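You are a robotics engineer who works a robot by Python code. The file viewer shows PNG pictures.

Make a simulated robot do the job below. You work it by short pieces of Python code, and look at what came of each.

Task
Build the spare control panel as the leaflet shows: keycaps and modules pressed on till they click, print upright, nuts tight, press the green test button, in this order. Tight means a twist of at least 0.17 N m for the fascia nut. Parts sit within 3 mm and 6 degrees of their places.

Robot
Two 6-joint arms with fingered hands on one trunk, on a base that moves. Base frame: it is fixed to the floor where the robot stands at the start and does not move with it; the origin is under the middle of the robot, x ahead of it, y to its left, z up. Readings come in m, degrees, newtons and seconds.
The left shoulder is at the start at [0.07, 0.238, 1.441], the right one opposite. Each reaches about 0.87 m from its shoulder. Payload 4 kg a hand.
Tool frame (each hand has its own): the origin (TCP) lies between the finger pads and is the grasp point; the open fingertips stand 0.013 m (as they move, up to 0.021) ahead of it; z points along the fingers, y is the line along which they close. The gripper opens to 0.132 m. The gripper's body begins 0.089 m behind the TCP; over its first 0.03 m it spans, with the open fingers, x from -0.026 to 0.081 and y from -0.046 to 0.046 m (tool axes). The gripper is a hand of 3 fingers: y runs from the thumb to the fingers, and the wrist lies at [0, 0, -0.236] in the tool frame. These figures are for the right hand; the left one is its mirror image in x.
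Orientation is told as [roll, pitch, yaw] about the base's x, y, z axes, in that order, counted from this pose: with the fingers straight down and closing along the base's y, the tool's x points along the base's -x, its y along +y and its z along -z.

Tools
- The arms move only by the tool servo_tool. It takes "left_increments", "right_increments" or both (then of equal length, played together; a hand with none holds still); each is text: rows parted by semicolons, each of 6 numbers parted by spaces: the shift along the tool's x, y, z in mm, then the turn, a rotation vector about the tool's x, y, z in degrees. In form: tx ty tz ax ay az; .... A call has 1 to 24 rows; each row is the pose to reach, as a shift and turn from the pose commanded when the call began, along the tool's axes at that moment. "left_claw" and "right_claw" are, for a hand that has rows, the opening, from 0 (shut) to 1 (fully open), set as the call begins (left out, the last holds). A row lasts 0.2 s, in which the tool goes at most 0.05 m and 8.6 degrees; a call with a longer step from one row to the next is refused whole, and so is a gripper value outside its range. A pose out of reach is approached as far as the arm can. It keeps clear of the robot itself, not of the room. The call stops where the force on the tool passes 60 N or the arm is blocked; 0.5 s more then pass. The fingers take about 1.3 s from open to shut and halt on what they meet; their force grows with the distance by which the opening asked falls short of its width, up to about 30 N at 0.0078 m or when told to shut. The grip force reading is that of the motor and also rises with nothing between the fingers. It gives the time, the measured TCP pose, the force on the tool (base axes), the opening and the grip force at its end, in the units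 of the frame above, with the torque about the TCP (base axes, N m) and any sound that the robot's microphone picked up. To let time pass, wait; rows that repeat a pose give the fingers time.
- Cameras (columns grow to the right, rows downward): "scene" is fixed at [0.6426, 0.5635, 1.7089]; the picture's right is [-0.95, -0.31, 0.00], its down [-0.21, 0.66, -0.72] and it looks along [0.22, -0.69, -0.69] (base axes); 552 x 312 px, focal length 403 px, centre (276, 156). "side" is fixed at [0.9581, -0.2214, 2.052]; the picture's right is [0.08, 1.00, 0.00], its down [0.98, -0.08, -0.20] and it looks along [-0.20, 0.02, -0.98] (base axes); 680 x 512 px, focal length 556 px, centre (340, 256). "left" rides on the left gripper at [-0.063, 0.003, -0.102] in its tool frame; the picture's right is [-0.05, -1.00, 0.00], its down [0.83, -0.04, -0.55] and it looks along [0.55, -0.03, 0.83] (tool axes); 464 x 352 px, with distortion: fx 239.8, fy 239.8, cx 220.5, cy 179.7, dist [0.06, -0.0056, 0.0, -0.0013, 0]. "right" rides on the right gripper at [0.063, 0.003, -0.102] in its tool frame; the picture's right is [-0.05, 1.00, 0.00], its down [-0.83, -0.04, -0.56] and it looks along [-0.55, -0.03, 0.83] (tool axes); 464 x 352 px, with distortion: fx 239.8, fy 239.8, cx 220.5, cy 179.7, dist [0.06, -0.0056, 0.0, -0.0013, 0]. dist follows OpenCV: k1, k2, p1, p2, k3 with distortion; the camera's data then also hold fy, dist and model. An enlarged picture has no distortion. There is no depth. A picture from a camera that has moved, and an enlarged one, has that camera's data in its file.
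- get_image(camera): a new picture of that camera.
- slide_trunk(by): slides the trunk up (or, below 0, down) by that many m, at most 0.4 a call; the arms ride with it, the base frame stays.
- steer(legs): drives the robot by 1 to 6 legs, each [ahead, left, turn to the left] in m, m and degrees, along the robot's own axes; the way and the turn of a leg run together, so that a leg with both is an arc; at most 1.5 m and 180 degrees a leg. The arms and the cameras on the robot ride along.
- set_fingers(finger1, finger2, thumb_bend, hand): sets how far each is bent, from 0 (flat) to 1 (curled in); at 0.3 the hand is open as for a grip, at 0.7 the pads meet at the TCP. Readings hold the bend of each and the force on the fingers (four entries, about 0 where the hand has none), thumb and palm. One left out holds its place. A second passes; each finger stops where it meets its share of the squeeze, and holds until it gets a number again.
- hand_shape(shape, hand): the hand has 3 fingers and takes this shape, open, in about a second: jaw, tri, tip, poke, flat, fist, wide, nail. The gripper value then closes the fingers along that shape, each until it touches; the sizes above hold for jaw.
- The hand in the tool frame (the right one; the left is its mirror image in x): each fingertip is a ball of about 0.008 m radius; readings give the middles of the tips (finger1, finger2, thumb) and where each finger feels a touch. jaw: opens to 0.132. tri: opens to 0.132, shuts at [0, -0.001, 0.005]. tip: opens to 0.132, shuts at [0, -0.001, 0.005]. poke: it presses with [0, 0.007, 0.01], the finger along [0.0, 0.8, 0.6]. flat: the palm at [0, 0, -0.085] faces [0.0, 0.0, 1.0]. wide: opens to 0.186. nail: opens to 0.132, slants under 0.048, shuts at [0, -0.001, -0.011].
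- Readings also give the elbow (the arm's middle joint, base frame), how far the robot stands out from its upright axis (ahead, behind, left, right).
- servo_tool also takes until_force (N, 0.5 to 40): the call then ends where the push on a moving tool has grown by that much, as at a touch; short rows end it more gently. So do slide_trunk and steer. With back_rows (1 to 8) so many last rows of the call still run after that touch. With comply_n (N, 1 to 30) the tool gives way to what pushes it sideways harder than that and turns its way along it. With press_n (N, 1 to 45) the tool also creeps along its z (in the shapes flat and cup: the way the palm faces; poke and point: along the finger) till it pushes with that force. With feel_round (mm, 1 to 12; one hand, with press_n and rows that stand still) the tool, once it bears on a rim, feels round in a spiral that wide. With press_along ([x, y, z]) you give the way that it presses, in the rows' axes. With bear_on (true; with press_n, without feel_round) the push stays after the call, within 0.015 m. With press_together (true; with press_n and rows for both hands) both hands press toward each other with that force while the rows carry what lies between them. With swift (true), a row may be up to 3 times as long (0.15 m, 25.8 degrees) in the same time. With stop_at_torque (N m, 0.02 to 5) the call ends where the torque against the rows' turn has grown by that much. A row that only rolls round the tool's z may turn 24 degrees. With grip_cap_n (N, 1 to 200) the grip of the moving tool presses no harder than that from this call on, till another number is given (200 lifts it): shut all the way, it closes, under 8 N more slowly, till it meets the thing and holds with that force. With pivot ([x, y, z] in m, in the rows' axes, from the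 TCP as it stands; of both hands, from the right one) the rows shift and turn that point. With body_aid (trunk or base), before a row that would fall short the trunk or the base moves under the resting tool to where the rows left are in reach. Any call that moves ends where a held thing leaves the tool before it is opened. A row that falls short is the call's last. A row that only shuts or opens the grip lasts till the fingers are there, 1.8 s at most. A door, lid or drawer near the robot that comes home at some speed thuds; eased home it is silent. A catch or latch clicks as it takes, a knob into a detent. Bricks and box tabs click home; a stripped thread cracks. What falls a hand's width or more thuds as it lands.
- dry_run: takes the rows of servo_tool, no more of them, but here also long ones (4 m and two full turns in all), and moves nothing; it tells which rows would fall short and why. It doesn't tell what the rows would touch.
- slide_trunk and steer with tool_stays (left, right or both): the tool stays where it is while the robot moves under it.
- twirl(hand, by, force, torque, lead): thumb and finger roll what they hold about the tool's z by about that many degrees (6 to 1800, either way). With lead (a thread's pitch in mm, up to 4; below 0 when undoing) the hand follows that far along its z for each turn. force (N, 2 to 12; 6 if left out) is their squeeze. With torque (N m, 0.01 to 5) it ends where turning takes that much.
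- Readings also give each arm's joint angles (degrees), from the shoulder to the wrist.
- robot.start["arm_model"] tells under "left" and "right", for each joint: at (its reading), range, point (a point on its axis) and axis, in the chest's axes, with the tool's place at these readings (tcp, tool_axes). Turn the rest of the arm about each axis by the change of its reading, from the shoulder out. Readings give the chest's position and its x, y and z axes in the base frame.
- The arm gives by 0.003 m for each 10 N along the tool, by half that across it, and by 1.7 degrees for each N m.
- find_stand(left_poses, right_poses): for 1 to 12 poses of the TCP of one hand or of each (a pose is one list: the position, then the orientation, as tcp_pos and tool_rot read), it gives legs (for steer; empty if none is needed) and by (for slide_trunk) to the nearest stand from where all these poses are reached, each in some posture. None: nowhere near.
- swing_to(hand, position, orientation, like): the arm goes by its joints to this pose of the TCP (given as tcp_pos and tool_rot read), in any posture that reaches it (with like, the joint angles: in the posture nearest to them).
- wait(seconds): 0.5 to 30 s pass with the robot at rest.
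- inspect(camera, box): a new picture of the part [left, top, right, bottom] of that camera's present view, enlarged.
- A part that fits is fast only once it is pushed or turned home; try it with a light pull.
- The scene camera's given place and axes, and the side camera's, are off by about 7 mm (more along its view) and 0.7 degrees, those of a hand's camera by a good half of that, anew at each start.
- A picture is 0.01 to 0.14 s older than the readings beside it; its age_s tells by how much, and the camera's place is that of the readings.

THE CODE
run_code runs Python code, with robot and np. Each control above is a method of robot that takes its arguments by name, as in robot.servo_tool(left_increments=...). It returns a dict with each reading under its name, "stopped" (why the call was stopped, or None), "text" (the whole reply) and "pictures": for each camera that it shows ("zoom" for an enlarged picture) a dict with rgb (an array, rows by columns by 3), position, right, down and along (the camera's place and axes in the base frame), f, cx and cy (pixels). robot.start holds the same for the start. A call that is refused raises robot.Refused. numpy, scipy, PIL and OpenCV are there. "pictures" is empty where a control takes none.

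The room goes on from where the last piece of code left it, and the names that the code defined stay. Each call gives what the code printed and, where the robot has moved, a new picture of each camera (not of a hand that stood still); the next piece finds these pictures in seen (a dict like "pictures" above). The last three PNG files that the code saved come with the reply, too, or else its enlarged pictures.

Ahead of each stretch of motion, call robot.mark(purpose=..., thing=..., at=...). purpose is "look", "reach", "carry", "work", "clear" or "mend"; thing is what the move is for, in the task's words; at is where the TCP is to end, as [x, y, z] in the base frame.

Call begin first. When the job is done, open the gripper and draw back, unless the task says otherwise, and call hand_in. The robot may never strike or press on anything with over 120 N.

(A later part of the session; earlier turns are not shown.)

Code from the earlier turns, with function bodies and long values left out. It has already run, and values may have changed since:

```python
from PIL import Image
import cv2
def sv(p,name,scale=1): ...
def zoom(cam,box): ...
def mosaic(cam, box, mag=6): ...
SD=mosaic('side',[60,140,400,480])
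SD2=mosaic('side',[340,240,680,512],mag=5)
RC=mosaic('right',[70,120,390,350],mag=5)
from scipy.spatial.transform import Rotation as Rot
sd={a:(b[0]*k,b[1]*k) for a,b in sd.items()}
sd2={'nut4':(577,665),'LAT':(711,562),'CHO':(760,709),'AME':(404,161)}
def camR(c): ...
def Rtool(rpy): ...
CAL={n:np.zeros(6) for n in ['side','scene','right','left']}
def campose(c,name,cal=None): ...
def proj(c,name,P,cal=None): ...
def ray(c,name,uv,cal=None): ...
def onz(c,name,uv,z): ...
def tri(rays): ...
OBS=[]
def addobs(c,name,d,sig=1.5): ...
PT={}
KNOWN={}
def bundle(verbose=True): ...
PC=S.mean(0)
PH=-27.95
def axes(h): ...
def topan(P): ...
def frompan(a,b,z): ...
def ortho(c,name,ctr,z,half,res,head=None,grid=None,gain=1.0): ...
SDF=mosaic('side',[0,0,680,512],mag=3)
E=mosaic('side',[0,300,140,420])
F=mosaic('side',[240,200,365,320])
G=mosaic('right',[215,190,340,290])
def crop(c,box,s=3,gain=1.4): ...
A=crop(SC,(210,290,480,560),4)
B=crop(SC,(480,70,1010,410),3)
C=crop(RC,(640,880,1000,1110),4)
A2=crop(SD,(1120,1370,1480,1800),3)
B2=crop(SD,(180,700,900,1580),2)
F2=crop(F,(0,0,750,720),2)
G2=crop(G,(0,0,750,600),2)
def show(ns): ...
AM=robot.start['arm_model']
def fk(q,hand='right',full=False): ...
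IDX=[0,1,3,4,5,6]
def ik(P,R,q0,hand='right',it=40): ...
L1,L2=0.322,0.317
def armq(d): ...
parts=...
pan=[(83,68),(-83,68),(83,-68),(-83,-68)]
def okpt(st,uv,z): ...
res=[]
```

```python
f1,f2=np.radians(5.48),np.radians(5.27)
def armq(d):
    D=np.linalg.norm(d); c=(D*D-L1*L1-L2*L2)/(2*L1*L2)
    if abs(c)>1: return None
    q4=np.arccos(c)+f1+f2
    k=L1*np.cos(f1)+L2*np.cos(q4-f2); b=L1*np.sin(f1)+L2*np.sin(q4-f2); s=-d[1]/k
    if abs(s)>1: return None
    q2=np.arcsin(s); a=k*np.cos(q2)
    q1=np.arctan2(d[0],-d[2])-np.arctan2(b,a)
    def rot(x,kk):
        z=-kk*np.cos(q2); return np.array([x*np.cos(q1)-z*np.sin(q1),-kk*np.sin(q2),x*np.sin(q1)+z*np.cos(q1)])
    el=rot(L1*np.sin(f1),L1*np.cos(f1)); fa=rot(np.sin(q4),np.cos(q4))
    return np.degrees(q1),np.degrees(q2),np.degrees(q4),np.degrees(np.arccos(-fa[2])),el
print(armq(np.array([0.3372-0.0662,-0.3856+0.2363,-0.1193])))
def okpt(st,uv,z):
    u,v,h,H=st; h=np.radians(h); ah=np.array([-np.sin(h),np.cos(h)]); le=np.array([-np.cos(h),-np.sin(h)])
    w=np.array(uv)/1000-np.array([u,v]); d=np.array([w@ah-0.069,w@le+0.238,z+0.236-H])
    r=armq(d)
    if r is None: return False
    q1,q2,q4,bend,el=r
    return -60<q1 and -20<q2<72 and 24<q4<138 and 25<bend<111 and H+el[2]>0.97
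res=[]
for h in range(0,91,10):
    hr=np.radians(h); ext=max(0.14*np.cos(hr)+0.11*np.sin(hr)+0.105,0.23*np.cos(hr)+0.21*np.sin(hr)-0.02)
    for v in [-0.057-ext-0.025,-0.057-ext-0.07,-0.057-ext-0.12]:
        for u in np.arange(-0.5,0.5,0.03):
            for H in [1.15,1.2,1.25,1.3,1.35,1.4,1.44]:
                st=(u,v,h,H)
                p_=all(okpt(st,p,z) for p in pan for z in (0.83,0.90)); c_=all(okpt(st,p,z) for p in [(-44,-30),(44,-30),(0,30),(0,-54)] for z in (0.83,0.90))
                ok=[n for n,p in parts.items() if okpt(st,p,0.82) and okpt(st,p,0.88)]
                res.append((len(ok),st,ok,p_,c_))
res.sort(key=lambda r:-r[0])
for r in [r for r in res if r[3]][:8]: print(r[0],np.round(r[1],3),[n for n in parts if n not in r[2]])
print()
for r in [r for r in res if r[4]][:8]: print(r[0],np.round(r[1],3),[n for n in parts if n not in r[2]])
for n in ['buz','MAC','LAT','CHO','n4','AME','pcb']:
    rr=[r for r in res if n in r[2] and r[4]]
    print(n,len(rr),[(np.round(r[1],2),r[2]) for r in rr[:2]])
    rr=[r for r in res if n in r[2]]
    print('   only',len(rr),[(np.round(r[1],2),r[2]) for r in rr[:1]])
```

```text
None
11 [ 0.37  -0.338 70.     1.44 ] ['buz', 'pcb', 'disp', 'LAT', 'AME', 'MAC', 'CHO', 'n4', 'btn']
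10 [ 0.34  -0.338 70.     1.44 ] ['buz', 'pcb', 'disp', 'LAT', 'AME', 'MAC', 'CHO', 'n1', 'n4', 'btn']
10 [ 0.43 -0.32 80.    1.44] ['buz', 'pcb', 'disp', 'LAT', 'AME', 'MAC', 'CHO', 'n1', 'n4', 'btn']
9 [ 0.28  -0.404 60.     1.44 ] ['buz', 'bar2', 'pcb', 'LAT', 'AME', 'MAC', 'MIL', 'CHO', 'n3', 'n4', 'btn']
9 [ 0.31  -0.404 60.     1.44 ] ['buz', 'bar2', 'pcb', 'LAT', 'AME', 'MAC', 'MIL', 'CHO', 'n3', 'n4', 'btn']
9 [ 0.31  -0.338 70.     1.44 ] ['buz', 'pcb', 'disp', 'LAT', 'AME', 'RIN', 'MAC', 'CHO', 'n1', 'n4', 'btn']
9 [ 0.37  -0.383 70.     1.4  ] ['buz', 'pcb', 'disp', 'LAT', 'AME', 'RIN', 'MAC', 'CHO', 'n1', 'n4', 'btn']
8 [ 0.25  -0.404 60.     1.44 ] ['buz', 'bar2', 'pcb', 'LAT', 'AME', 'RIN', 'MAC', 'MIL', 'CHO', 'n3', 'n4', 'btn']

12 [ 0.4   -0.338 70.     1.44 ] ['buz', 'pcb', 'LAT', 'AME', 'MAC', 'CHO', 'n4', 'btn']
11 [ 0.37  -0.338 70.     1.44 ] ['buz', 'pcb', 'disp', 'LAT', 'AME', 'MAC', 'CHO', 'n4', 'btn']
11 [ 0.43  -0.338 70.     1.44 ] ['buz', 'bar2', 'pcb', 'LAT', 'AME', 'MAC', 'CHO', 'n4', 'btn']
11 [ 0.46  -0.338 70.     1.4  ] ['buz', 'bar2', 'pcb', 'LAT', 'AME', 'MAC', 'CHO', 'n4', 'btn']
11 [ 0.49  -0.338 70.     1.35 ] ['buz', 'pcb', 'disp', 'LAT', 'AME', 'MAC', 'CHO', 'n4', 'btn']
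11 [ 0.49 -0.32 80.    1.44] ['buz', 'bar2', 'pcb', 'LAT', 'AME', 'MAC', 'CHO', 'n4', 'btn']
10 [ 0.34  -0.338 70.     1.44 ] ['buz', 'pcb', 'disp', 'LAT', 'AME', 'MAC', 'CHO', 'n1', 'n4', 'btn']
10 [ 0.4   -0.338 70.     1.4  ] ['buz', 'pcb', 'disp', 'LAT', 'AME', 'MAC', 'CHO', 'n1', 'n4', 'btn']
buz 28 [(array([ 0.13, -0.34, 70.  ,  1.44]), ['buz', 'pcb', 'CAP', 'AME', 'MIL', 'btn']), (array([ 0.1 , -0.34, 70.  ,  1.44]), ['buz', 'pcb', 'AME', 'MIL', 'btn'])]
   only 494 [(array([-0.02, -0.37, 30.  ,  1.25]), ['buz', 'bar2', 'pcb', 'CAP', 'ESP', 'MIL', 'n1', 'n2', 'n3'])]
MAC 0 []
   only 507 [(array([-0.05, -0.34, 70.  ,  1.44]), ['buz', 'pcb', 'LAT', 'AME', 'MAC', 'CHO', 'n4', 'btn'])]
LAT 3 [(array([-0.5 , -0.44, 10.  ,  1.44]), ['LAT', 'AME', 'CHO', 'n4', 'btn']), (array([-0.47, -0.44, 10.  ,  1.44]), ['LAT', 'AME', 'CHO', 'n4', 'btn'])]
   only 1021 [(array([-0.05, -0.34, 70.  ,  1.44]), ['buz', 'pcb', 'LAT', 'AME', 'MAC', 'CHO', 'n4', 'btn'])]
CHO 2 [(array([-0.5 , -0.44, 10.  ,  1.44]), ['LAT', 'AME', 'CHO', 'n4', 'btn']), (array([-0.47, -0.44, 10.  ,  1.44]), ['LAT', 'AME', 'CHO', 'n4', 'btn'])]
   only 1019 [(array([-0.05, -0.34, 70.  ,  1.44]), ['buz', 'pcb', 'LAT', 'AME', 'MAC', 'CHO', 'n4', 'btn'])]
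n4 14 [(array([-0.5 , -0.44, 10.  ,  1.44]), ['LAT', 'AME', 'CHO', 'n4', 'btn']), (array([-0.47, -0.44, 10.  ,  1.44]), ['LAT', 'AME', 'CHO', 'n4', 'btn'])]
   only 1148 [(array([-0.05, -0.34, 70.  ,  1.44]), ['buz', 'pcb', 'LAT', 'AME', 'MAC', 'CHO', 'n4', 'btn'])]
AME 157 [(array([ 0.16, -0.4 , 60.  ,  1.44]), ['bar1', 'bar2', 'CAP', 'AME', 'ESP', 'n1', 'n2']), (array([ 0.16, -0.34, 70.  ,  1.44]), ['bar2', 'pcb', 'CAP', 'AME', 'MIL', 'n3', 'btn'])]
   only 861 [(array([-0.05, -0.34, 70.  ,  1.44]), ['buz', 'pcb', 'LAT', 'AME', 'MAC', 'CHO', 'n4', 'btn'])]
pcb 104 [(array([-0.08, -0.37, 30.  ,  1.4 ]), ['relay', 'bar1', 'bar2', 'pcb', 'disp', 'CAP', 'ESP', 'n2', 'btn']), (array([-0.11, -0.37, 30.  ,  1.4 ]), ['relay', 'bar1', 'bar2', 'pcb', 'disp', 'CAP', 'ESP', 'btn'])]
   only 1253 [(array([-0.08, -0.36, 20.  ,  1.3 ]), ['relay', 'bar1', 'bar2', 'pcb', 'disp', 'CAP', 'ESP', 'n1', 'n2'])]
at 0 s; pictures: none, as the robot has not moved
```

```python
for uv in [(320,100),(441,100),(385,163),(345,40),(330,150),(437,150)]: print(uv,onz(SDF,'side',(uv[0]*3,uv[1]*3),0.25))
def okvec(ST,uv,z):
    u,v,h,H=ST.T; h=np.radians(h); w0=uv[0]/1000-u; w1=uv[1]/1000-v
    dx=-w0*np.sin(h)+w1*np.cos(h)-0.069; dy=-w0*np.cos(h)-w1*np.sin(h)+0.238; dz=z+0.236-H
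    c=(dx*dx+dy*dy+dz*dz-L1*L1-L2*L2)/(2*L1*L2); ok=np.abs(c)<1
    q4=np.arccos(np.clip(c,-1,1))+f1+f2
    k=L1*np.cos(f1)+L2*np.cos(q4-f2); b=L1*np.sin(f1)+L2*np.sin(q4-f2); s=-dy/k; ok&=np.abs(s)<1
    q2=np.arcsin(np.clip(s,-1,1)); q1=np.arctan2(dx,-dz)-np.arctan2(b,k*np.cos(q2))
    fz=np.sin(q4)*np.sin(q1)-np.cos(q4)*np.cos(q2)*np.cos(q1); bend=np.degrees(np.arccos(-fz))
    ez=H+L1*np.sin(f1)*np.sin(q1)-L1*np.cos(f1)*np.cos(q2)*np.cos(q1)
    q1,q2,q4=np.degrees([q1,q2,q4])
    return ok&(q1>-60)&(q2>-19)&(q2<74)&(q4>28)&(q4<138)&(bend>25)&(bend<111)&(ez>0.97)
def baseok(u,v,h,m=0.022):
    hr=np.radians(h); ah=np.array([-np.sin(hr),np.cos(hr)]); le=np.array([-np.cos(hr),-np.sin(hr)])
    if v+0.145*np.cos(hr)+0.11*np.sin(hr)+0.1>-0.057-m: return False
    for L in [(0.384,-0.093),(0.413,-0.093),(-0.503,-0.093),(-0.533,-0.093)]:
        w=np.array(L)-[u,v]
        if abs(w@ah)<0.255+m and abs(w@le)<0.215+m: return False
    lt=np.array([u,v])+0.657*ah+0.237*le
    return lt[1]<0.10
ST=np.array([(u,v,h,H) for h in range(28,89,10) for v in np.arange(-0.46,-0.29,0.02) for u in np.arange(-0.42,0.45,0.03) for H in [1.32,1.38,1.44] if baseok(u,v,h)])
print(len(ST))
plc={'relay':(44,-30),'buz':(-44,-30),'bar1':(-66,0),'bar2':(66,0),'pcb':(0,-18),'disp':(0,58),'LAT':(-18,-54),'CAP':(-18,-30),'AME':(-18,-6),'ESP':(-18,18),'RIN':(18,-54),'MAC':(18,-30),'MIL':(18,-6),'CHO':(18,18),'fas':(0,27),'n1':(83,-68),'n2':(-83,68),'n3':(83,68),'n4':(-83,-68),'btn':(-197,126)}
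PK={n:okvec(ST,p,0.82)&okvec(ST,p,0.875) for n,p in parts.items()}; PL={n:okvec(ST,p,0.83)&okvec(ST,p,0.89) for n,p in plc.items()}
def costm(A,B):
    d=np.hypot(A[:,None,0]-B[None,:,0],A[:,None,1]-B[None,:,1]); dh=np.abs(A[:,None,2]-B[None,:,2]); dH=np.abs(A[:,None,3]-B[None,:,3])
    return ((d+dh)>1e-6)*1.0+d/0.3+dh/45+(dH>1e-6)*0.7+dH/0.2
CM=costm(ST,ST).astype(np.float32)
def solve(order,c0):
    c=c0; bp=[]; idx=np.arange(len(ST))
    for n in order:
        for M in (PK[n],PL[n]):
            j=np.nonzero(M)[0]; T=c[:,None]+CM[np.ix_(idx,j)]; bp.append((idx,j,T.argmin(0))); c=T.min(0); idx=j
    k=c.argmin(); tot=c[k]; path=[]
    for i,j,a in bp[::-1]: path.append(j[k]); k=a[k]
    return tot,path[::-1]
c0=costm(np.array([[0.078,-0.747,28,1.44]]),ST)[0]
for order in [['buz','relay','bar1','bar2','pcb','disp','CAP','ESP','AME','LAT','CHO','MAC','RIN','MIL','fas','n1','n2','n3','n4','btn'],
              ['relay','buz','bar2','bar1','pcb','disp','ESP','CAP','AME','LAT','CHO','MAC','MIL','RIN','fas','n1','n3','n2','n4','btn']]:
    tot,path=solve(order,c0); print(tot)
    last=None
    for i,s in enumerate(path):
        if s!=last: print('\n',np.round(ST[s],2),end=': ')
        print(order[i//2]+('^' if i%2==0 else '_'),end=' '); last=s
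    print()
```

```text
(320, 100) [ 0.005 -0.211  0.25 ]
(441, 100) [0.038  0.2152 0.25  ]
(385, 163) [ 0.2578 -0.0047  0.25  ]
(345, 40) [-0.2239 -0.104   0.25  ]
(330, 150) [ 0.1955 -0.1899  0.25  ]
(437, 150) [0.2242 0.1794 0.25  ]
3609
15.291253754692198

 [ 0.03 -0.34 68.    1.44]: buz^ 
 [ 0.03 -0.36 48.    1.44]: buz_ relay^ relay_ bar1^ bar1_ bar2^ bar2_ pcb^ pcb_ 
 [ 0.03 -0.42 58.    1.44]: disp^ disp_ CAP^ CAP_ ESP^ ESP_ AME^ AME_ 
 [-0.06 -0.36 58.    1.44]: LAT^ LAT_ 
 [-0.06 -0.36 58.    1.38]: CHO^ 
 [-0.06 -0.36 58.    1.44]: CHO_ 
 [-0.09 -0.34 68.    1.44]: MAC^ 
 [ 0.33 -0.34 68.    1.44]: MAC_ RIN^ RIN_ MIL^ MIL_ fas^ fas_ n1^ n1_ n2^ n2_ n3^ n3_ 
 [ 0.03 -0.34 68.    1.44]: n4^ n4_ btn^ btn_ 
15.803966002329778

 [ 0.03 -0.38 48.    1.44]: relay^ relay_ 
 [ 0.03 -0.38 48.    1.32]: buz^ 
 [ 0.03 -0.38 48.    1.44]: buz_ bar2^ bar2_ bar1^ 
 [-0.   -0.38 48.    1.44]: bar1_ pcb^ pcb_ disp^ disp_ ESP^ ESP_ CAP^ 
 [-0.15 -0.4  48.    1.44]: CAP_ AME^ AME_ LAT^ 
 [-0.21 -0.38 38.    1.44]: LAT_ CHO^ CHO_ 
 [-0.09 -0.34 68.    1.44]: MAC^ 
 [ 0.33 -0.34 68.    1.44]: MAC_ MIL^ MIL_ RIN^ RIN_ fas^ fas_ n1^ n1_ n3^ n3_ n2^ 
 [ 0.03 -0.34 68.    1.44]: n2_ n4^ n4_ btn^ btn_
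at 0 s; pictures: none, as the robot has not moved
```

```python
ST=np.array([(u,v,h,H) for h in range(28,79,5) for v in np.arange(-0.44,-0.29,0.015) for u in np.arange(-0.30,0.42,0.03) for H in [1.30,1.37,1.44,1.48] if baseok(u,v,h,0.03)])
print(len(ST))
PK={n:okvec(ST,p,0.82)&okvec(ST,p,0.875) for n,p in parts.items()}; PL={n:okvec(ST,p,0.83)&okvec(ST,p,0.89) for n,p in plc.items()}
def costm(A,B):
    A=A.astype(np.float32);B=B.astype(np.float32)
    d=np.hypot(A[:,None,0]-B[None,:,0],A[:,None,1]-B[None,:,1]); dh=np.abs(A[:,None,2]-B[None,:,2]); dH=np.abs(A[:,None,3]-B[None,:,3])
    return (((d+dh)>1e-5)*np.float32(1.0)+d/0.3+dh/45+(dH>1e-5)*np.float32(0.3)+dH/0.5)
CM=costm(ST,ST)
c0=costm(np.array([[0.078,-0.747,28,1.44]]),ST)[0]
for order in [['buz','relay','bar1','bar2','pcb','disp','CAP','ESP','AME','LAT','CHO','MAC','RIN','MIL','fas','n1','n2','n3','n4','btn'],
              ['relay','buz','bar2','bar1','pcb','disp','ESP','CAP','AME','LAT','CHO','MAC','MIL','RIN','fas','n1','n3','n2','n4','btn']]:
    tot,path=solve(order,c0); print(tot)
    last=None
    for i,s in enumerate(path):
        if s!=last: print('\n',np.round(ST[s],3),end=': ')
        print(order[i//2]+('^' if i%2==0 else '_'),end=' '); last=s
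    print()
```

```text
5948
11.9795475

 [-0.   -0.38 48.    1.3 ]: buz^ 
 [-0.   -0.38 48.    1.48]: buz_ relay^ relay_ bar1^ 
 [-0.   -0.38 48.    1.44]: bar1_ bar2^ bar2_ pcb^ pcb_ disp^ disp_ CAP^ CAP_ ESP^ ESP_ 
 [-0.   -0.35 68.    1.44]: AME^ AME_ LAT^ LAT_ 
 [-0.   -0.35 68.    1.37]: CHO^ 
 [-0.   -0.35 68.    1.48]: CHO_ 
 [-0.   -0.35 68.    1.37]: MAC^ 
 [ 0.33 -0.35 68.    1.37]: MAC_ 
 [ 0.33 -0.35 68.    1.44]: RIN^ RIN_ MIL^ MIL_ fas^ fas_ n1^ n1_ n2^ n2_ n3^ n3_ 
 [-0.   -0.35 68.    1.44]: n4^ n4_ btn^ btn_ 
12.279547

 [-0.   -0.38 48.    1.44]: relay^ relay_ 
 [-0.   -0.38 48.    1.3 ]: buz^ 
 [-0.   -0.38 48.    1.37]: buz_ bar2^ bar2_ 
 [-0.   -0.38 48.    1.48]: bar1^ 
 [-0.   -0.38 48.    1.44]: bar1_ pcb^ pcb_ disp^ disp_ ESP^ ESP_ CAP^ CAP_ 
 [-0.   -0.35 68.    1.44]: AME^ AME_ LAT^ LAT_ 
 [-0.   -0.35 68.    1.37]: CHO^ 
 [-0.   -0.35 68.    1.48]: CHO_ 
 [-0.   -0.35 68.    1.37]: MAC^ 
 [ 0.33 -0.35 68.    1.44]: MAC_ MIL^ MIL_ RIN^ RIN_ fas^ fas_ n1^ n1_ n3^ n3_ n2^ 
 [-0.   -0.35 68.    1.44]: n2_ n4^ n4_ btn^ btn_
at 0 s; pictures: none, as the robot has not moved
```

```python
C1=mosaic('scene',[300,0,552,150],mag=5); A1=mosaic('side',[160,0,290,90])
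def planeint(p1,d1a,d1b,ray2):
    n=np.cross(d1a,d1b); p,d=ray2; return p+d*((p1-p)@n)/(d@n)
p1,da=ray(C1,'scene',(316,40)); _,db=ray(C1,'scene',(259,428))
for uv in [(2,207),(315,238)]: print('frame/wall',topan(planeint(p1,da,db,ray(E,'side',uv))))
s0=robot.start; Rr=Rtool(s0['right_tool_rot']); Pr=np.array(s0['right_tcp_pos'])
for a,b in [((341,205),(1027,308)),((363,274),(1003,368))]:
    X=tri([ray(A1,'side',a),ray(C1,'scene',b)]); print('block',(X-Pr)@Rr, proj(A1,'side',X),proj(C1,'scene',X))
def stq(st,uv,z):
    u,v,h,H=st; h=np.radians(h); ah=np.array([-np.sin(h),np.cos(h)]); le=np.array([-np.cos(h),-np.sin(h)])
    w=np.array(uv)/1000-np.array([u,v]); d=np.array([w@ah-0.069,w@le+0.238,z+0.236-H]); r=armq(d)
    if r is None: return None
    fa=d-r[4]; return np.round([r[0],r[1],r[2],r[3],H+r[4][2],np.degrees(np.arctan2(fa[1],fa[0])+h)],2)
for st in [(0.0,-0.38,48,1.44),(0.0,-0.385,45,1.44),(-0.02,-0.385,42,1.44)]:
    print(st,baseok(*st[:3],0.03))
    for n in ['relay','buz','bar1','bar2','pcb','disp','CAP','ESP']:
        s2=st[:3]+((1.30,) if n=='buz' else (st[3],))
        print(' ',n,stq(s2,parts[n],0.82),stq(s2,parts[n],0.88),stq(st,plc[n],0.83),stq(st,plc[n],0.89))
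```

```text
frame/wall [0.6526 0.451  0.6275]
frame/wall [0.643  0.4447 0.3869]
block [-0.0452  0.0096 -0.1458] [341.4882 207.3218] [1028.4419  307.4416]
block [-0.0447  0.0088 -0.1134] [362.9304 273.676 ] [1002.7956  368.0746]
(0.0, -0.38, 48, 1.44) True
  relay [-26.5   55.26  62.1   50.73   1.26  11.61] [-46.15  73.02  76.14  41.53   1.35  19.83] [-37.37  13.37 113.22  75.34   1.17  52.35] [-40.52  18.66 125.47  83.61   1.19  57.45]
  buz [34.15 36.73 44.85 85.74  1.1  20.2 ] [32.68 40.46 56.14 95.26  1.11 23.82] [-25.63  -1.67 107.81  82.17   1.14  47.63] [-27.13  -2.22 119.72  92.57   1.14  47.08]
  bar1 [-38.65  53.27  88.03  50.19   1.27  40.1 ] [-58.38  79.23 100.06  34.78   1.38  56.71] [-19.26   0.05 103.39  84.13   1.13  48.01] [-20.36   0.06 115.12  94.77   1.13  48.02]
  bar2 [15.75 40.85 34.62 63.58  1.21  6.78] [ 4.47 48.41 55.81 72.1   1.23 17.37] [-37.35  22.42 111.45  72.78   1.19  54.59] [-41.41  31.35 123.57  78.64   1.21  62.88]
  pcb [34.26 21.12 28.5  65.86  1.21 25.73] [25.82 24.32 52.65 81.29  1.19 31.33] [-30.03   7.45 110.15  79.97   1.15  49.98] [-32.04  10.09 122.19  89.75   1.16  52.57]
  disp [-27.65  56.59  48.79  47.9    1.27  -6.95] [-52.38  73.69  65.33  37.69   1.36  -0.89] [-21.42  18.19 102.55  80.55   1.15  50.34] [-23.44  23.74 114.27  89.     1.16  55.57]
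  CAP [-30.76  42.46  94.43  62.55   1.22  47.33] [-39.44  57.78 106.37  60.44   1.29  59.2 ] [-29.01   2.39 109.86  80.83   1.15  48.62] [-30.8    3.23 121.88  91.03   1.15  49.45]
  ESP [-6.5  48.45 52.03 60.35  1.23 10.68] [-18.75  59.58  67.84  61.41   1.28  20.57] [-23.52  10.02 105.76  82.01   1.14  49.86] [-25.11  13.2  117.58  91.83   1.14  52.98]
(0.0, -0.385, 45, 1.44) True
  relay [-18.74  52.34  60.26  55.53   1.24  10.59] [-33.97  66.83  74.57  51.29   1.32  20.04] [-34.05  11.08 111.93  77.54   1.16  48.31] [-36.65  15.25 124.08  86.52   1.17  52.37]
  buz [41.76 32.01 36.55 83.6   1.12 17.49] [39.41 35.06 49.99 94.57  1.12 20.91] [-22.98  -3.96 105.96  82.94   1.13  44.25] [-24.33  -5.21 117.79  93.36   1.14  43.  ]
  bar1 [-32.03  49.78  86.65  55.85   1.25  36.73] [-45.45  68.77  98.71  48.25   1.34  49.47] [-16.54  -2.48 101.22  84.67   1.12  44.74] [-17.53  -3.17 112.9   95.34   1.13  44.04]
  bar2 [25.02 37.29 26.11 62.53  1.22  3.36] [12.4  43.85 51.62 74.4   1.22 14.55] [-33.55  19.76 110.12  75.58   1.17  50.27] [-36.81  27.17 122.16  82.64   1.19  57.2 ]
  pcb None [31.47 20.48 46.01 79.66  1.2  29.04] [-26.95   4.98 108.5   81.49   1.14  46.17] [-28.62   6.65 120.45  91.66   1.15  47.83]
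  disp [-19.84  54.79  47.31  51.89   1.26  -6.39] [-40.78  69.81  64.22  45.42   1.34   2.73] [-17.71  14.94 100.46  82.41   1.14  46.37] [-19.26  19.22 112.12  91.73   1.14  50.48]
  CAP [-25.21  38.78  92.72  66.92   1.2   43.2 ] [-31.81  51.25 104.67  67.96   1.25  53.13] [-26.17   0.07 108.17  82.     1.14  45.02] [-27.72   0.09 120.1   92.39   1.14  45.04]
  ESP [ 1.13 45.07 48.7  63.17  1.21  8.6 ] [-9.3  54.48 65.26 67.25  1.25 18.25] [-20.3    7.19 103.79  83.39   1.13  46.09] [-21.57   9.35 115.54  93.66   1.13  48.23]
(-0.02, -0.385, 42, 1.44) True
  relay [-13.51  50.6   57.17  57.93   1.23   6.71] [-27.08  63.45  71.98  56.22   1.3   16.38] [-33.89  11.79 111.76  77.48   1.16  45.49] [-36.51  16.22 123.9   86.36   1.17  49.78]
  buz [44.97 29.79 32.81 82.36  1.12 15.17] [42.05 32.58 47.53 94.1   1.12 18.51] [-23.38  -4.03 106.23  82.81   1.13  41.22] [-24.76  -5.31 118.07  93.21   1.14  39.94]
  bar1 [-28.94  48.61  85.    57.82   1.24  32.55] [-40.89  65.72  97.11  52.33   1.32  44.2 ] [-16.9   -2.92 101.49  84.58   1.12  41.68] [-17.9   -3.74 113.17  95.23   1.13  40.85]
  bar2 [34.88 35.25 12.79 58.21  1.24 -3.1 ] [16.69 41.61 48.44 74.92  1.22 11.18] [-33.05  20.24 109.73  75.65   1.17  47.25] [-36.31  27.78 121.74  82.62   1.19  54.28]
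  pcb None [32.9  18.75 44.59 79.35  1.2  27.03] [-26.98   5.19 108.51  81.46   1.14  43.22] [-28.66   6.94 120.46  91.61   1.15  44.95]
  disp [-12.57  53.12  42.51  54.63   1.25 -10.62] [-31.89  66.44  60.79  51.19   1.31   0.2 ] [-17.24  14.47 100.19  82.64   1.13  43.26] [-18.73  18.57 111.84  92.06   1.14  47.22]
  CAP [-23.23  37.93  91.58  68.02   1.2   39.47] [-29.37  49.67 103.54  69.83   1.24  48.89] [-26.4    0.24 108.31  81.92   1.14  42.05] [-27.96   0.32 120.25  92.29   1.14  42.13]
  ESP [ 6.04 43.28 44.99 64.05  1.21  4.79] [-4.03 51.86 62.54 69.72  1.24 14.46] [-20.22   6.95 103.75  83.44   1.13  43.05] [-21.48   9.04 115.5   93.74   1.13  45.12]
at 0 s; pictures: 185_zoom.png, 186_zoom.png, 187_zoom.png
```

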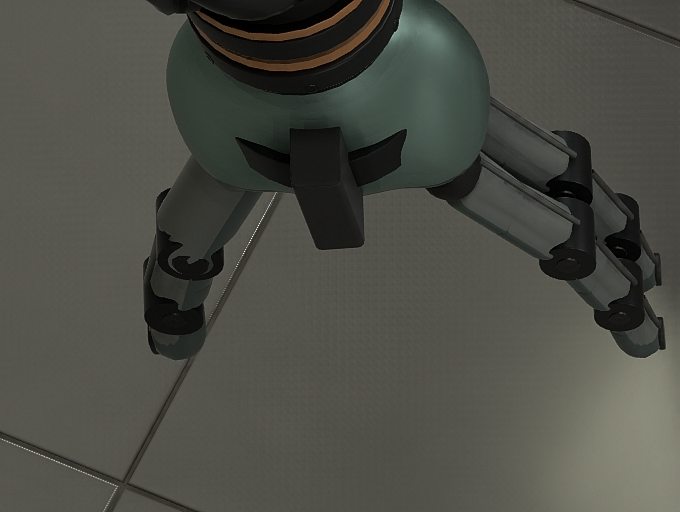

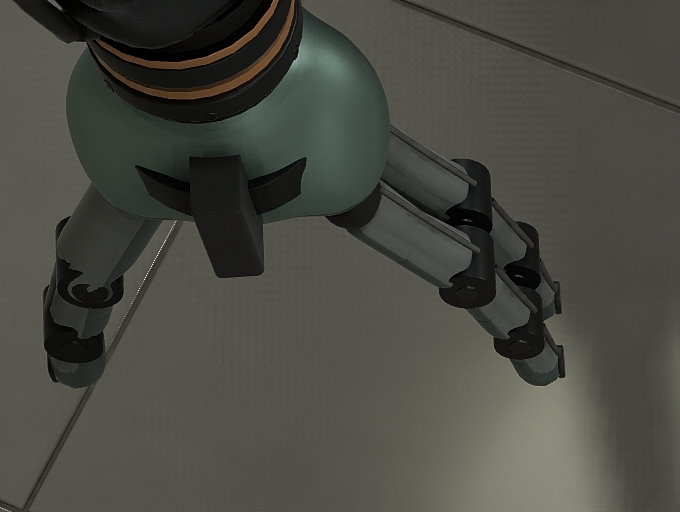

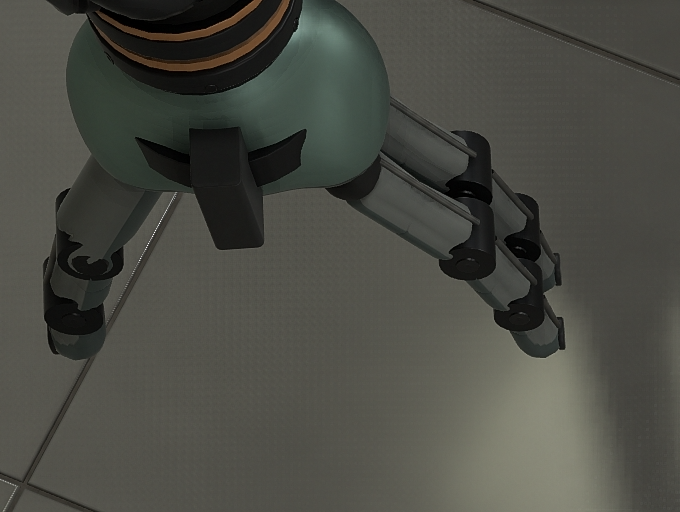

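```python
S_=robot.start
def upd(r,quiet=False):
    global S_
    S_=r
    if not quiet: brief(r)
    return r
def brief(r):
    P=np.array(r['right_tcp_pos']); rp=r['right_tool_rot']
    print('t',r['t'],'stop',r['stopped'],'| pan',np.round(topan(P)*1000,1),'rpy',rp[:2],'psi',round(rp[2]-PH,1),'F',r['right_ft_force'],'T',r['right_wrist_torque'],'w',r['right_grip_width'],'gf',r['right_finger_force'],'q',r['right_joint angles'],'H',r['chest position'][2])
    known=set(robot.start.keys())
    ex={k:v for k,v in r.items() if k not in known}
    if ex: print('   extra',ex)
    for ln in r['text'].split('\n'):
        if ln.split(':')[0] not in r and ln.strip(): print('   >',ln)
def stand_now():
    x,y,h=S_['robot x, y, heading']; p=topan(np.array([x,y,0])); return (p[0],p[1],h-PH,S_['chest position'][2])
def legto(u,v,h):
    x,y,hd=S_['robot x, y, heading']; T=frompan(u,v,0); th=np.radians(h+PH-hd)
    c,s=np.cos(np.radians(hd)),np.sin(np.radians(hd)); d=np.array([c*(T[0]-x)+s*(T[1]-y),-s*(T[0]-x)+c*(T[1]-y)])
    if abs(th)>1e-3:
        V=np.array([[np.sin(th),-(1-np.cos(th))],[1-np.cos(th),np.sin(th)]])/th; d=np.linalg.solve(V,d)
    return [float(d[0]),float(d[1]),float(np.degrees(th))]
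leg=legto(0.0,-0.382,48); print(leg)
robot.mark(purpose='reach',thing='red module',at=[0.82,-0.35,1.08])
r=upd(robot.steer(legs=[leg])); print(r['text']); print(stand_now())
```

```text
[0.3365911956934177, -0.16511874840340895, 20.150000000000002]
t 3.0 stop None | pan [   5.6  138.1 1080.8] rpy [0.1, 0.2] psi 47.6 F [-0.3, 0.4, 0.2] T [-0.02, 0.04, 0.02] w 0.132 gf 0.0 q [-23.7, 89.2, 0.0, 128.0, 74.3, -72.0, -49.6] H 1.4392
t: 3.0
left_tcp_pos: [0.8986, 0.3431, 1.082]
left_tool_rot: [0.0, 0.3, 19.7]
left_ft_force: [0.2, 0.4, 1.1]
left_wrist_torque: [0.04, -0.03, 0.01]
left_grip_width: 0.1318
left_finger_force: 0.1
left_shape: jaw
left_bend: [0.3, 0.3, 0.3]
left_finger forces: [0.0, 0.0, 0.1, 0.1, 0.1, 0.0]
left_fingertips: [[-0.0114, 0.0749, 0.0047], [0.0125, 0.0747, 0.0046], [0.0001, -0.0748, 0.004]]
left_joint angles: [52.1, 0.0, 0.0, 53.0, -0.1, -105.1, 90.0]
left_elbow: [0.5988, 0.236, 1.2679]
right_tcp_pos: [0.8162, -0.3511, 1.0808]
right_tool_rot: [0.1, 0.2, 19.7]
right_ft_force: [-0.3, 0.4, 0.2]
right_wrist_torque: [-0.02, 0.04, 0.02]
right_grip_width: 0.132
right_finger_force: 0.0
right_shape: jaw
right_bend: [0.3, 0.3, 0.3]
right_finger forces: [0.0, 0.0, 0.0, 0.0, 0.1, 0.0]
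right_fingertips: [[0.0124, 0.0738, 0.0049], [-0.0118, 0.0733, 0.0052], [0.0003, -0.0749, 0.0039]]
right_joint angles: [-23.7, 89.2, 0.0, 128.0, 74.3, -72.0, -49.6]
right_elbow: [0.6369, -0.5924, 1.4264]
trunk travel left (down, up): [-0.886, 0.054]
robot x, y, heading: [0.3559, -0.1016, 19.6]
stands out: [0.745, 0.265, 0.32, 0.628]
chest position: [0.3649, -0.1017, 1.4392]
chest axes: [[0.9412, 0.3378, -0.0036], [-0.3378, 0.9412, 0.0014], [0.0039, -0.0001, 1.0]]
(np.float64(0.0009269531962547362), np.float64(-0.3854157722226896), 47.55, 1.4392)
at 3 s; pictures: scene, right, left, side
```

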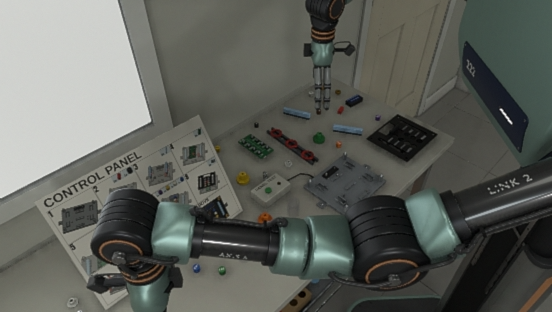

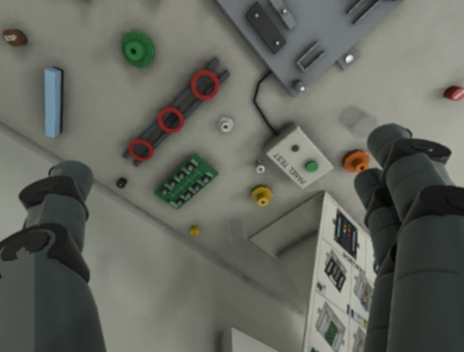

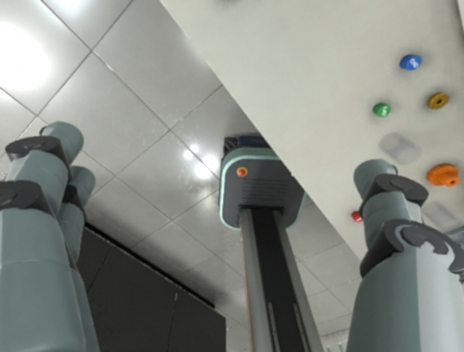

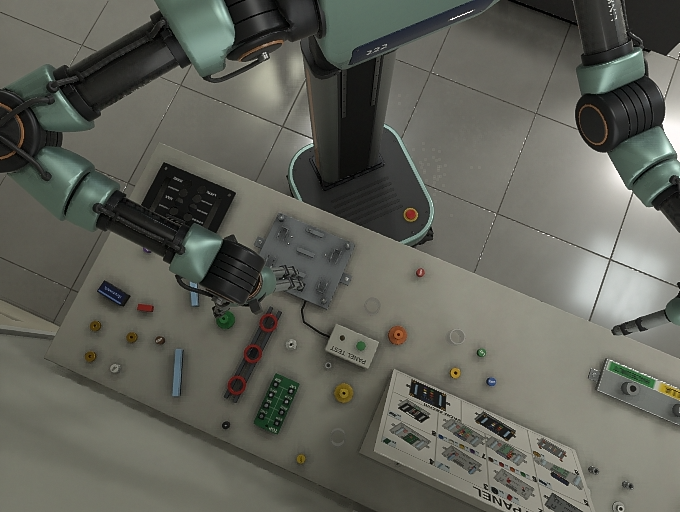

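```python
def cur(cam): return robot.get_image(camera=cam)['pictures'][cam]
def rawpx(c,name,P):
    p,R=campose(c,name); q=(np.array(P)-p)@R
    if q[2]<0.01: return None
    x,y=q[0]/q[2],q[1]/q[2]
    if 'dist' in c:
        r2=x*x+y*y
        if r2>2.2: return None
        k=1+c['dist'][0]*r2+c['dist'][1]*r2*r2; x,y=x*k+c['dist'][3]*(r2+2*x*x),y*k+2*c['dist'][3]*x*y
    return np.array([c['cx']+c['f']*x,c['cy']+c['f']*y])
def zoomat(cam,P,mag=6,c=None):
    c=c or cur(cam); H,W=c['rgb'].shape[:2]; uv=rawpx(c,cam,P)
    if uv is None or not(2<uv[0]<W-2 and 2<uv[1]<H-2): return None
    w,h=W/mag,H/mag; x0=min(max(0,uv[0]-w/2),W-w); y0=min(max(0,uv[1]-h/2),H-h)
    return robot.inspect(camera=cam,box=[float(x0),float(y0),float(x0+w),float(y0+h)])['pictures']['zoom']
LM={}
def deflm(n,ref,P,rad):
    P=np.array(P,float); uv=proj(ref,'side',P); LM[n]=dict(ref=ref,uv=uv,rad=rad); PT[n]=P
    addobs(ref,'side',{n:uv},sig=0.4)
for n in ['RIN','CAP','ESP','MIL','MAC']: deflm('L'+n,SD,PT[n],0.0078)
PT['AME']=onz(SD2,'side',sd2['AME'],0.8238)
for n in ['LAT','CHO','AME']: deflm('L'+n,SD2,PT[n],0.0078)
for n,(a,b,z,rad) in {'Ltop':(-93,359,823,8),'Lpcb1':(-79,285,823,9),'Lpcb2':(-79,333,823,9),'Llatte':(258,-60,824.5,12),'Lrinse':(345,-60,824.5,12),'Lmilk':(345,-12,824.5,11),'Lesp':(258,12,824.5,11),'Lchoc':(345,12,824.5,11),'Ldisp1':(346,240,825.2,10),'Ldisp2':(368,237,825.2,10),'Lpan':(-203,153,838,10),'Ltest':(-156,153,838,10)}.items():
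    deflm(n,SD,frompan(a/1000,b/1000,z/1000),rad/1000)
def gray(im): return cv2.cvtColor(im,cv2.COLOR_RGB2GRAY).astype(np.float32)
def matchlm(n,c,cam,search=0.008,res=0.0002):
    L=LM[n]; z=PT[n][2]; P=onz(L['ref'],'side',L['uv'],z)
    k=int(round(L['rad']/res)); s=int(round(search/res))
    T=gray(ortho(L['ref'],'side',P,z,k*res,res)); I=gray(ortho(c,cam,P,z,(k+s)*res,res))
    T=cv2.GaussianBlur(T,(0,0),1.0); I=cv2.GaussianBlur(I,(0,0),1.5)
    yy,xx=np.mgrid[:2*k,:2*k]; M=(((xx-k+.5)**2+(yy-k+.5)**2)<k*k).astype(np.float32)
    R=np.nan_to_num(cv2.matchTemplate(I,T,cv2.TM_CCOEFF_NORMED,mask=M),nan=0,posinf=0,neginf=0)
    R[np.abs(R)>1.001]=0
    j,i=np.unravel_index(R.argmax(),R.shape)
    if not(0<i<2*s and 0<j<2*s): return None,0,None
    dx=.5*(R[j,i-1]-R[j,i+1])/(R[j,i-1]-2*R[j,i]+R[j,i+1]); dy=.5*(R[j-1,i]-R[j+1,i])/(R[j-1,i]-2*R[j,i]+R[j+1,i])
    v,u=axes(PH); off=np.array([(i+dx-s)*res,-(j+dy-s)*res]); Q=P+off[0]*u+off[1]*v
    return proj(c,cam,Q),R[j,i],off
GONE=set()
def survey(cam,c=None,img=None,thr=0.8,add=True,names=None):
    c=c or (None if img else cur(cam)); out=[]
    for n in (names or LM):
        if n in GONE: continue
        z=img or zoomat(cam,PT[n],c=c,mag=4 if cam in('right','left') and np.linalg.norm(PT[n]-c['position'])<0.22 else 6)
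        if z is None: continue
        uv=proj(z,cam,PT[n]); H,W=z['rgb'].shape[:2]
        if not(10<uv[0]<W-10 and 10<uv[1]<H-10): continue
        uv,sc_,off=matchlm(n,z,cam)
        if sc_>thr:
            d=np.linalg.norm(PT[n]-z['position']); sig=max(0.4,z['f']*0.00012/d)
            if add: addobs(z,cam,{n:uv},sig=sig)
            out.append('%s %.2f (%.1f,%.1f)'%(n,sc_,off[0]*1000,off[1]*1000))
    print(cam,'; '.join(out))
    fin()
def fin(): Image.new('RGB',(8,8)).save('z.png')
survey('right',img=RC); survey('scene'); survey('right'); survey('left')
```

```text
right LRIN 0.92 (-0.1,-0.0); LCAP 0.87 (-0.1,-0.0); Llatte 0.91 (-0.3,0.4); Lrinse 0.94 (-0.3,0.4); Lmilk 0.94 (-0.3,0.3); Lesp 0.88 (-0.2,0.1); Lchoc 0.90 (-0.2,0.2); Ldisp1 0.87 (-0.3,1.5); Lpan 0.90 (1.2,-0.9); Ltest 0.94 (0.9,-0.9)
scene LRIN 0.87 (-0.1,-0.5); LCAP 0.89 (-0.4,-0.4); LMIL 0.82 (0.0,-0.0); LMAC 0.88 (0.0,-0.3); LLAT 0.94 (0.5,-0.2); LCHO 0.95 (0.4,-0.6); Ltop 0.85 (-0.4,-0.6); Lpcb1 0.80 (-0.2,1.8); Lpcb2 0.82 (-0.3,1.7); Llatte 0.86 (-0.1,-0.2); Lrinse 0.84 (0.2,-0.1); Lmilk 0.84 (0.1,-0.2); Lesp 0.83 (-0.2,-0.3); Lchoc 0.82 (0.0,-0.3); Ldisp1 0.88 (0.7,0.5); Ldisp2 0.87 (0.8,0.5); Lpan 0.97 (-0.7,-1.1); Ltest 0.98 (-0.8,-1.0)
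right LESP 0.96 (-2.0,2.9); LMAC 0.89 (-3.2,3.3); Ltop 0.95 (-2.7,2.9); Lpcb1 0.91 (-2.7,2.6); Lpcb2 0.92 (-2.7,1.8); Lpan 0.98 (-1.8,2.4); Ltest 0.98 (-2.0,2.4)
left LLAT 0.96 (-1.2,5.6); LCHO 0.97 (-1.5,5.4)
at 3 s; pictures: z.png
```

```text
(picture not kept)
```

```python
from scipy.sparse import lil_matrix
POSE={}
def pkey(c,name): return (name,)+tuple(np.round(c['position'],4))+tuple(np.round(c['along'],3))
DIST=[]
EXTRA=[]
def bundle(verbose=True):
    from collections import defaultdict
    views=defaultdict(set)
    for o in OBS: views[o[2]].add(pkey(o[0],o[1]))
    names=sorted(n for n in views if len(views[n])>1 and n not in KNOWN); ni={n:i for i,n in enumerate(names)}
    X0=np.array([PT[n] if n in PT else tri([ray(o[0],o[1],o[3]) for o in OBS if o[2]==n]) for n in names])
    cams=list(CAL); ob=[o for o in OBS if o[2] in ni]
    pk=sorted({pkey(o[0],o[1]) for o in ob if o[1] in('right','left')}); pi={k:i for i,k in enumerate(pk)}
    Rs=np.array([camR(o[0]) for o in ob]); Ps=np.array([o[0]['position'] for o in ob]); Fs=np.array([o[0]['f'] for o in ob]); Cs=np.array([[o[0]['cx'],o[0]['cy']] for o in ob]); U=np.array([o[3] for o in ob]); Sg=np.array([o[4] for o in ob])
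    ci=np.array([cams.index(o[1]) for o in ob]); xi=np.array([ni[o[2]] for o in ob]); qi=np.array([pi.get(pkey(o[0],o[1]),len(pk)) for o in ob])
    n1=24+3*len(names)
    pri=np.concatenate([np.r_[.004,.004,.007,[np.radians(.45)]*3]*(1 if c in('side','scene') else .55) for c in cams]); prp=np.tile(np.r_[[.00035]*3,[np.radians(.09)]*3],len(pk))
    def f(x):
        cal=x[:24].reshape(4,6)[ci]+np.vstack([x[n1:].reshape(-1,6),np.zeros(6)])[qi]; P=x[24:n1].reshape(-1,3)
        q=np.einsum('ni,nij->nj',P[xi]-Ps,Rs)-cal[:,:3]; q=Rot.from_rotvec(-cal[:,3:]).apply(q)
        r=(Cs+Fs[:,None]*q[:,:2]/q[:,2:]-U)/Sg[:,None]
        nr=np.linalg.norm(r,axis=1,keepdims=True)+1e-9; r=r*np.sqrt(2*4*(np.sqrt(1+nr**2/4)-1)+1e-18)/nr
        ex=[e(x[:24].reshape(4,6),P,ni) for e in EXTRA]
        return np.concatenate([r.ravel(),x[:24]/pri,x[n1:]/prp]+ex)
    x=np.concatenate([np.concatenate([CAL[c] for c in cams]),X0.ravel(),np.ravel([POSE.get(k,np.zeros(6)) for k in pk])])
    for it in range(8):
        r0=f(x); J=np.empty((len(r0),len(x)))
        for j in range(len(x)):
            xx=x.copy(); xx[j]+=1e-6; J[:,j]=(f(xx)-r0)/1e-6
        Hs=J.T@J; dx=-np.linalg.solve(Hs+np.eye(len(x))*1e-2,J.T@r0); x=x+dx
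        if np.abs(dx).max()<1e-5: break
    for i,c in enumerate(cams): CAL[c]=x[6*i:6*i+6]
    for n,i in ni.items(): PT[n]=x[24+3*i:27+3*i]
    for k,i in pi.items(): POSE[k]=x[n1+6*i:n1+6*i+6]
    res=f(x)[:2*len(ob)].reshape(-1,2); sg=np.sqrt(np.diag(np.linalg.inv(Hs)))
    if verbose:
        for i,c in enumerate(cams): print(c,np.round(CAL[c][:3]*1000,2),np.round(np.degrees(CAL[c][3:]),2),'+-',np.round(sg[6*i:6*i+3]*1000,1))
        print('rms',np.sqrt((res**2).mean()),[(o[1],o[2],np.round(e,1)) for o,e in zip(ob,res) if np.linalg.norm(e)>3])
        for k in pk[-12:]: print('  pose',k[0],np.round(POSE[k][:3]*1000,2),np.round(np.degrees(POSE[k][3:]),2))
    global PC,PH
    return {n:sg[24+3*i:27+3*i] for n,i in ni.items()}
sg=bundle(); show(['stNR','stNL','stFR','stFL','rel1','rel2','rNR','rFL','buz','LESP','Ldisp1']); print(sg['rel1']*1000)
```

```text
side [ 5.38  1.62 -3.16] [ 0.51  0.02 -0.05] +- [2.6 2.5 3. ]
scene [-2.38 -1.84  0.16] [0.44 0.09 0.46] +- [1.8 2.6 2.4]
right [-1.23 -1.52 -1.06] [0.04 0.31 0.06] +- [1.9 1.8 2.4]
left [-1.66  0.02 -0.  ] [-0.02 -0.12 -0.06] +- [1.9 1.8 2.8]
rms 0.8918677398003956 [('scene', 'Lpcb1', array([4. , 1.8])), ('scene', 'Lpcb2', array([3.6, 3.2])), ('left', 'LLAT', array([-8.6,  7.6])), ('left', 'LCHO', array([-9.3,  8.5]))]
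  pose left [-0.04  0.   -0.  ] [-0.   -0.02 -0.01]
  pose right [0.02 0.02 0.12] [-0.05  0.01  0.03]
  pose right [-0.05 -0.05 -0.13] [ 0.06  0.03 -0.02]
stNR [ 81.7 -67.2 843.8]
stNL [-83.8 -67.1 844.3]
stFR [ 82.1  68.3 843.1]
stFL [-84.2  67.8 844. ]
rel1 [ 43.3 -38.7 824.6]
rel2 [ 43.2 -20.6 823.3]
rNR [293.5 237.6 820.1]
rFL [259.6 241.4 820.5]
buz [  1.1 394.9 818.7]
LESP [212.9 290.6 823.5]
Ldisp1 [346.2 241.2 823.6]
[1.9445 2.1941 2.491 ]
at 3 s; pictures: none, as the robot has not moved
```

```python
OBS[:]=[o for o in OBS if not(o[1]=='scene' and o[2] in('Lpcb1','Lpcb2'))]
def bundle(verbose=True):
    from collections import defaultdict
    views=defaultdict(set)
    for o in OBS: views[o[2]].add(pkey(o[0],o[1]))
    names=sorted(n for n in views if len(views[n])>1); ni={n:i for i,n in enumerate(names)}
    X0=np.array([PT[n] if n in PT else tri([ray(o[0],o[1],o[3]) for o in OBS if o[2]==n]) for n in names])
    cams=list(CAL); ob=[o for o in OBS if o[2] in ni]
    pk=list(dict.fromkeys(pkey(o[0],o[1]) for o in ob if o[1] in('right','left'))); pi={k:i for i,k in enumerate(pk)}
    Rs=np.array([camR(o[0]) for o in ob]); Ps=np.array([o[0]['position'] for o in ob]); Fs=np.array([o[0]['f'] for o in ob]); Cs=np.array([[o[0]['cx'],o[0]['cy']] for o in ob]); U=np.array([o[3] for o in ob]); Sg=np.array([o[4] for o in ob])
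    ci=np.array([cams.index(o[1]) for o in ob]); xi=np.array([ni[o[2]] for o in ob]); qi=np.array([pi.get(pkey(o[0],o[1]),len(pk)) for o in ob])
    n1=24+3*len(names)
    pri=np.concatenate([np.r_[.004,.004,.007,[np.radians(.45)]*3]*(1 if c in('side','scene') else .55) for c in cams]); prp=np.tile(np.r_[[.00035]*3,[np.radians(.09)]*3],len(pk))
    def f(x):
        cal=x[:24].reshape(4,6)[ci]+np.vstack([x[n1:].reshape(-1,6),np.zeros(6)])[qi]; P=x[24:n1].reshape(-1,3)
        q=np.einsum('ni,nij->nj',P[xi]-Ps,Rs)-cal[:,:3]; q=Rot.from_rotvec(-cal[:,3:]).apply(q)
        r=(Cs+Fs[:,None]*q[:,:2]/q[:,2:]-U)/Sg[:,None]
        ex=[e(x[:24].reshape(4,6),P,ni) for e in EXTRA]
        return np.concatenate([r.ravel(),x[:24]/pri,x[n1:]/prp]+ex)
    x=np.concatenate([np.concatenate([CAL[c] for c in cams]),X0.ravel(),np.ravel([POSE.get(k,np.zeros(6)) for k in pk])])
    for it in range(3):
        r0=f(x); J=np.empty((len(r0),len(x)))
        for j in range(len(x)):
            xx=x.copy(); xx[j]+=1e-6; J[:,j]=(f(xx)-r0)/1e-6
        w=np.ones(len(r0)); dx=np.zeros(len(x))
        for k in range(6):
            if it or k:
                nr=np.linalg.norm((r0+J@dx)[:2*len(ob)].reshape(-1,2),axis=1); w[:2*len(ob)]=np.repeat(1/(1+(nr/2.5)**2),2)
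            Hs=J.T@(J*w[:,None]); dx=-np.linalg.solve(Hs+np.eye(len(x))*1e-2,J.T@(w*r0))
        x=x+dx
    for i,c in enumerate(cams): CAL[c]=x[6*i:6*i+6]
    for n,i in ni.items(): PT[n]=x[24+3*i:27+3*i]
    for k,i in pi.items(): POSE[k]=x[n1+6*i:n1+6*i+6]
    res=f(x)[:2*len(ob)].reshape(-1,2); sg=np.sqrt(np.diag(np.linalg.inv(Hs)))
    if verbose:
        for i,c in enumerate(cams[:3]): print(c,np.round(CAL[c][:3]*1000,2),np.round(np.degrees(CAL[c][3:]),2),'+-',np.round(sg[6*i:6*i+3]*1000,1))
        print('rms',np.sqrt((res**2).mean()),[(o[1],o[2],np.round(e,1)) for o,e in zip(ob,res) if np.linalg.norm(e)>3])
        for k in pk[-8:]: print('  pose',k[0],np.round(POSE[k][:3]*1000,2),np.round(np.degrees(POSE[k][3:]),2))
    return {n:sg[24+3*i:27+3*i] for n,i in ni.items()}
sg=bundle(); show(['stNR','stNL','stFR','stFL','rel1','rel2','rNR','rNL','rFR','rFL','buz','LESP','Ldisp1']); print(sg['rel1']*1000,CAL['left'])

# ---- motion helpers ----
def Rpsi(psi): return Rtool([0,0,psi+PH])
def pose_now(): return np.array(S_['right_tcp_pos']),Rtool(S_['right_tool_rot'])
def psi_now(): return (S_['right_tool_rot'][2]-PH+180)%360-180
def rows_of(poses,base=None):
    P0,R0=base or pose_now(); out=[]
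    for P,R in poses:
        t=R0.T@(P-P0)*1000; a=Rot.from_matrix(R0.T@R).as_rotvec(degrees=True); out.append('%.2f %.2f %.2f %.3f %.3f %.3f'%(*t,*a))
    return '; '.join(out)
def curve(pts,rad=0.04,n=12):
    pts=[np.array(p,float) for p in pts]; out=[pts[0]]
    for a,b,c in zip(pts,pts[1:],pts[2:]):
        la,lc=np.linalg.norm(a-b),np.linalg.norm(c-b); ra,rc=min(rad,la*.5 if a is not pts[0] else la*.7),min(rad,lc*.5 if c is not pts[-1] else lc*.7)
        p,q=b+(a-b)/la*ra,b+(c-b)/lc*rc
        out+=[(1-t)**2*p+2*t*(1-t)*b+t*t*q for t in np.linspace(0,1,n)]
    out.append(pts[-1]); return np.array(out)
def plan(way,psi1=None,dpsi=None,step=0.04,rad=0.04,R1=None,turn=(0.0,1.0),start=None,dstep=8.0):
    P0,R0=start or pose_now(); cv=curve([P0]+list(way),rad); s=np.r_[0,np.cumsum(np.linalg.norm(np.diff(cv,axis=0),axis=1))]; L=s[-1]
    p0=(np.degrees(np.arctan2(-R0[0,1],R0[1,1]))-PH)
    if dpsi is None: dpsi=0 if psi1 is None else (psi1-p0+180)%360-180
    Rz=lambda a: Rot.from_euler('z',a,degrees=True).as_matrix()
    Rend=R1 if R1 is not None else (Rpsi(p0+dpsi) if psi1 is not None or dpsi else R0)
    tilt=Rot.from_matrix((Rz(dpsi)@R0).T@Rend).as_rotvec()
    x=np.linspace(0,1,400); g=np.clip((x-turn[0])/(turn[1]-turn[0]),0,1)
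    cost=np.r_[0,np.cumsum(np.maximum(np.diff(x)*L/step,np.diff(g)*np.hypot(dpsi,np.degrees(np.linalg.norm(tilt)))/dstep))]
    T=cost[-1]; n=max(1,int(np.ceil(T+(1.0 if T>1.5 else 0))))
    if n>2:
        w=np.ones(n); w[0]=w[-1]=0.5; tt=np.cumsum(w)/w.sum()
    else: tt=np.arange(1,n+1)/n
    out=[]
    for t in tt:
        xx=np.interp(t*T,cost,x); gg=np.interp(xx,x,g)
        P=np.array([np.interp(xx*L,s,cv[:,i]) for i in range(3)])
        out.append((P,Rz(dpsi*gg)@R0@Rot.from_rotvec(tilt*gg).as_matrix()))
    return out
def check(poses):
    C=np.array(S_['chest position']); A=np.array(S_['chest axes']).T; q=np.array(S_['right_joint angles'],float); Q=[]; worst=0
    for P,R in poses:
        q,e=ik(A.T@(P-C),A.T@R,q); Q.append(q.copy()); worst=max(worst,e)
    Q=np.array(Q); print('rows',len(poses),'ik err %.4f'%worst,'qmin',np.round(Q.min(0)),'qmax',np.round(Q.max(0)),'qend',np.round(Q[-1]))
    return worst<0.002 and np.abs(Q[:,6]).max()<170
def go(poses,claw=None,quiet=False,**kw):
    a=dict(right_increments=rows_of(poses),**kw)
    if claw is not None: a['right_claw']=float(claw)
    return upd(robot.servo_tool(**a),quiet)
def dry(poses): print(robot.dry_run(right_increments=rows_of(poses))['text'])
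def pp(a,b,z): return frompan(a/1000,b/1000,z/1000)
def mark(p,thing,P): robot.mark(purpose=p,thing=thing,at=[float(x) for x in P])
rel=np.mean([PT[n] for n in ['rNR','rNL','rFR','rFL']],0); print(topan(rel))
ps=plan([pp(150,200,960),pp(276,239,875)],psi1=16.4,rad=0.1); check(ps); dry(ps)
```

```text
side [ 4.94  1.77 -4.55] [ 0.46  0.   -0.06] +- [2.6 2.4 2.9]
scene [-2.52 -1.03 -0.74] [0.51 0.05 0.48] +- [1.7 2.5 2.2]
right [-1.92 -1.64 -0.5 ] [-0.02  0.26  0.07] +- [1.9 1.8 2.3]
rms 0.3211546968971245 [('side', 'Lpcb2', array([ 3.3, -0.8]))]
  pose right [0.04 0.04 0.14] [-0.05  0.01 -0.02]
  pose right [-0.09 -0.08 -0.14] [0.04 0.02 0.03]
  pose left [-0.06  0.01  0.  ] [-0.01 -0.03 -0.01]
stNR [ 82.1 -66.  843.2]
stNL [-83.6 -65.9 843.5]
stFR [ 82.5  69.7 842.6]
stFL [-84.   69.2 843.4]
rel1 [ 43.6 -37.5 824. ]
rel2 [ 43.5 -19.4 822.7]
rNR [294.1 239.3 820. ]
rNL [263.9 230.4 820.8]
rFR [290.7 252.1 819.2]
rFL [260.1 243.1 820.3]
buz [  1.4 396.8 818.5]
LESP [214.  292.5 821.5]
Ldisp1 [346.9 242.9 823.4]
[1.9391 2.1055 2.3871] [-0.0025  0.0004  0.0003 -0.0009 -0.0035 -0.0009]
[0.2772 0.2412 0.8201]
rows 10 ik err 0.0485 qmin [-60.  70.   0.  75.  74. -70. -80.] qmax [-26.  98.   0. 125.  95. -30. -47.] qend [-42.  70.   0.  75.  85. -44. -80.]
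right hand would fall short: row 1, 2, 3, 4, 5, 6, 7, 8, 9, 10 (row 1: the arm can't take that pose from this posture; short by 0.018 m and 2.0 degrees; another posture of the arm reaches the last pose; with body_aid the robot looks for a place from which the rows are in reach)
right fingertips at the last pose, as now bent (base frame): [[0.778, -0.563, 0.872], [0.801, -0.568, 0.872], [0.76, -0.711, 0.873]]
at 3 s; pictures: scene, side
```

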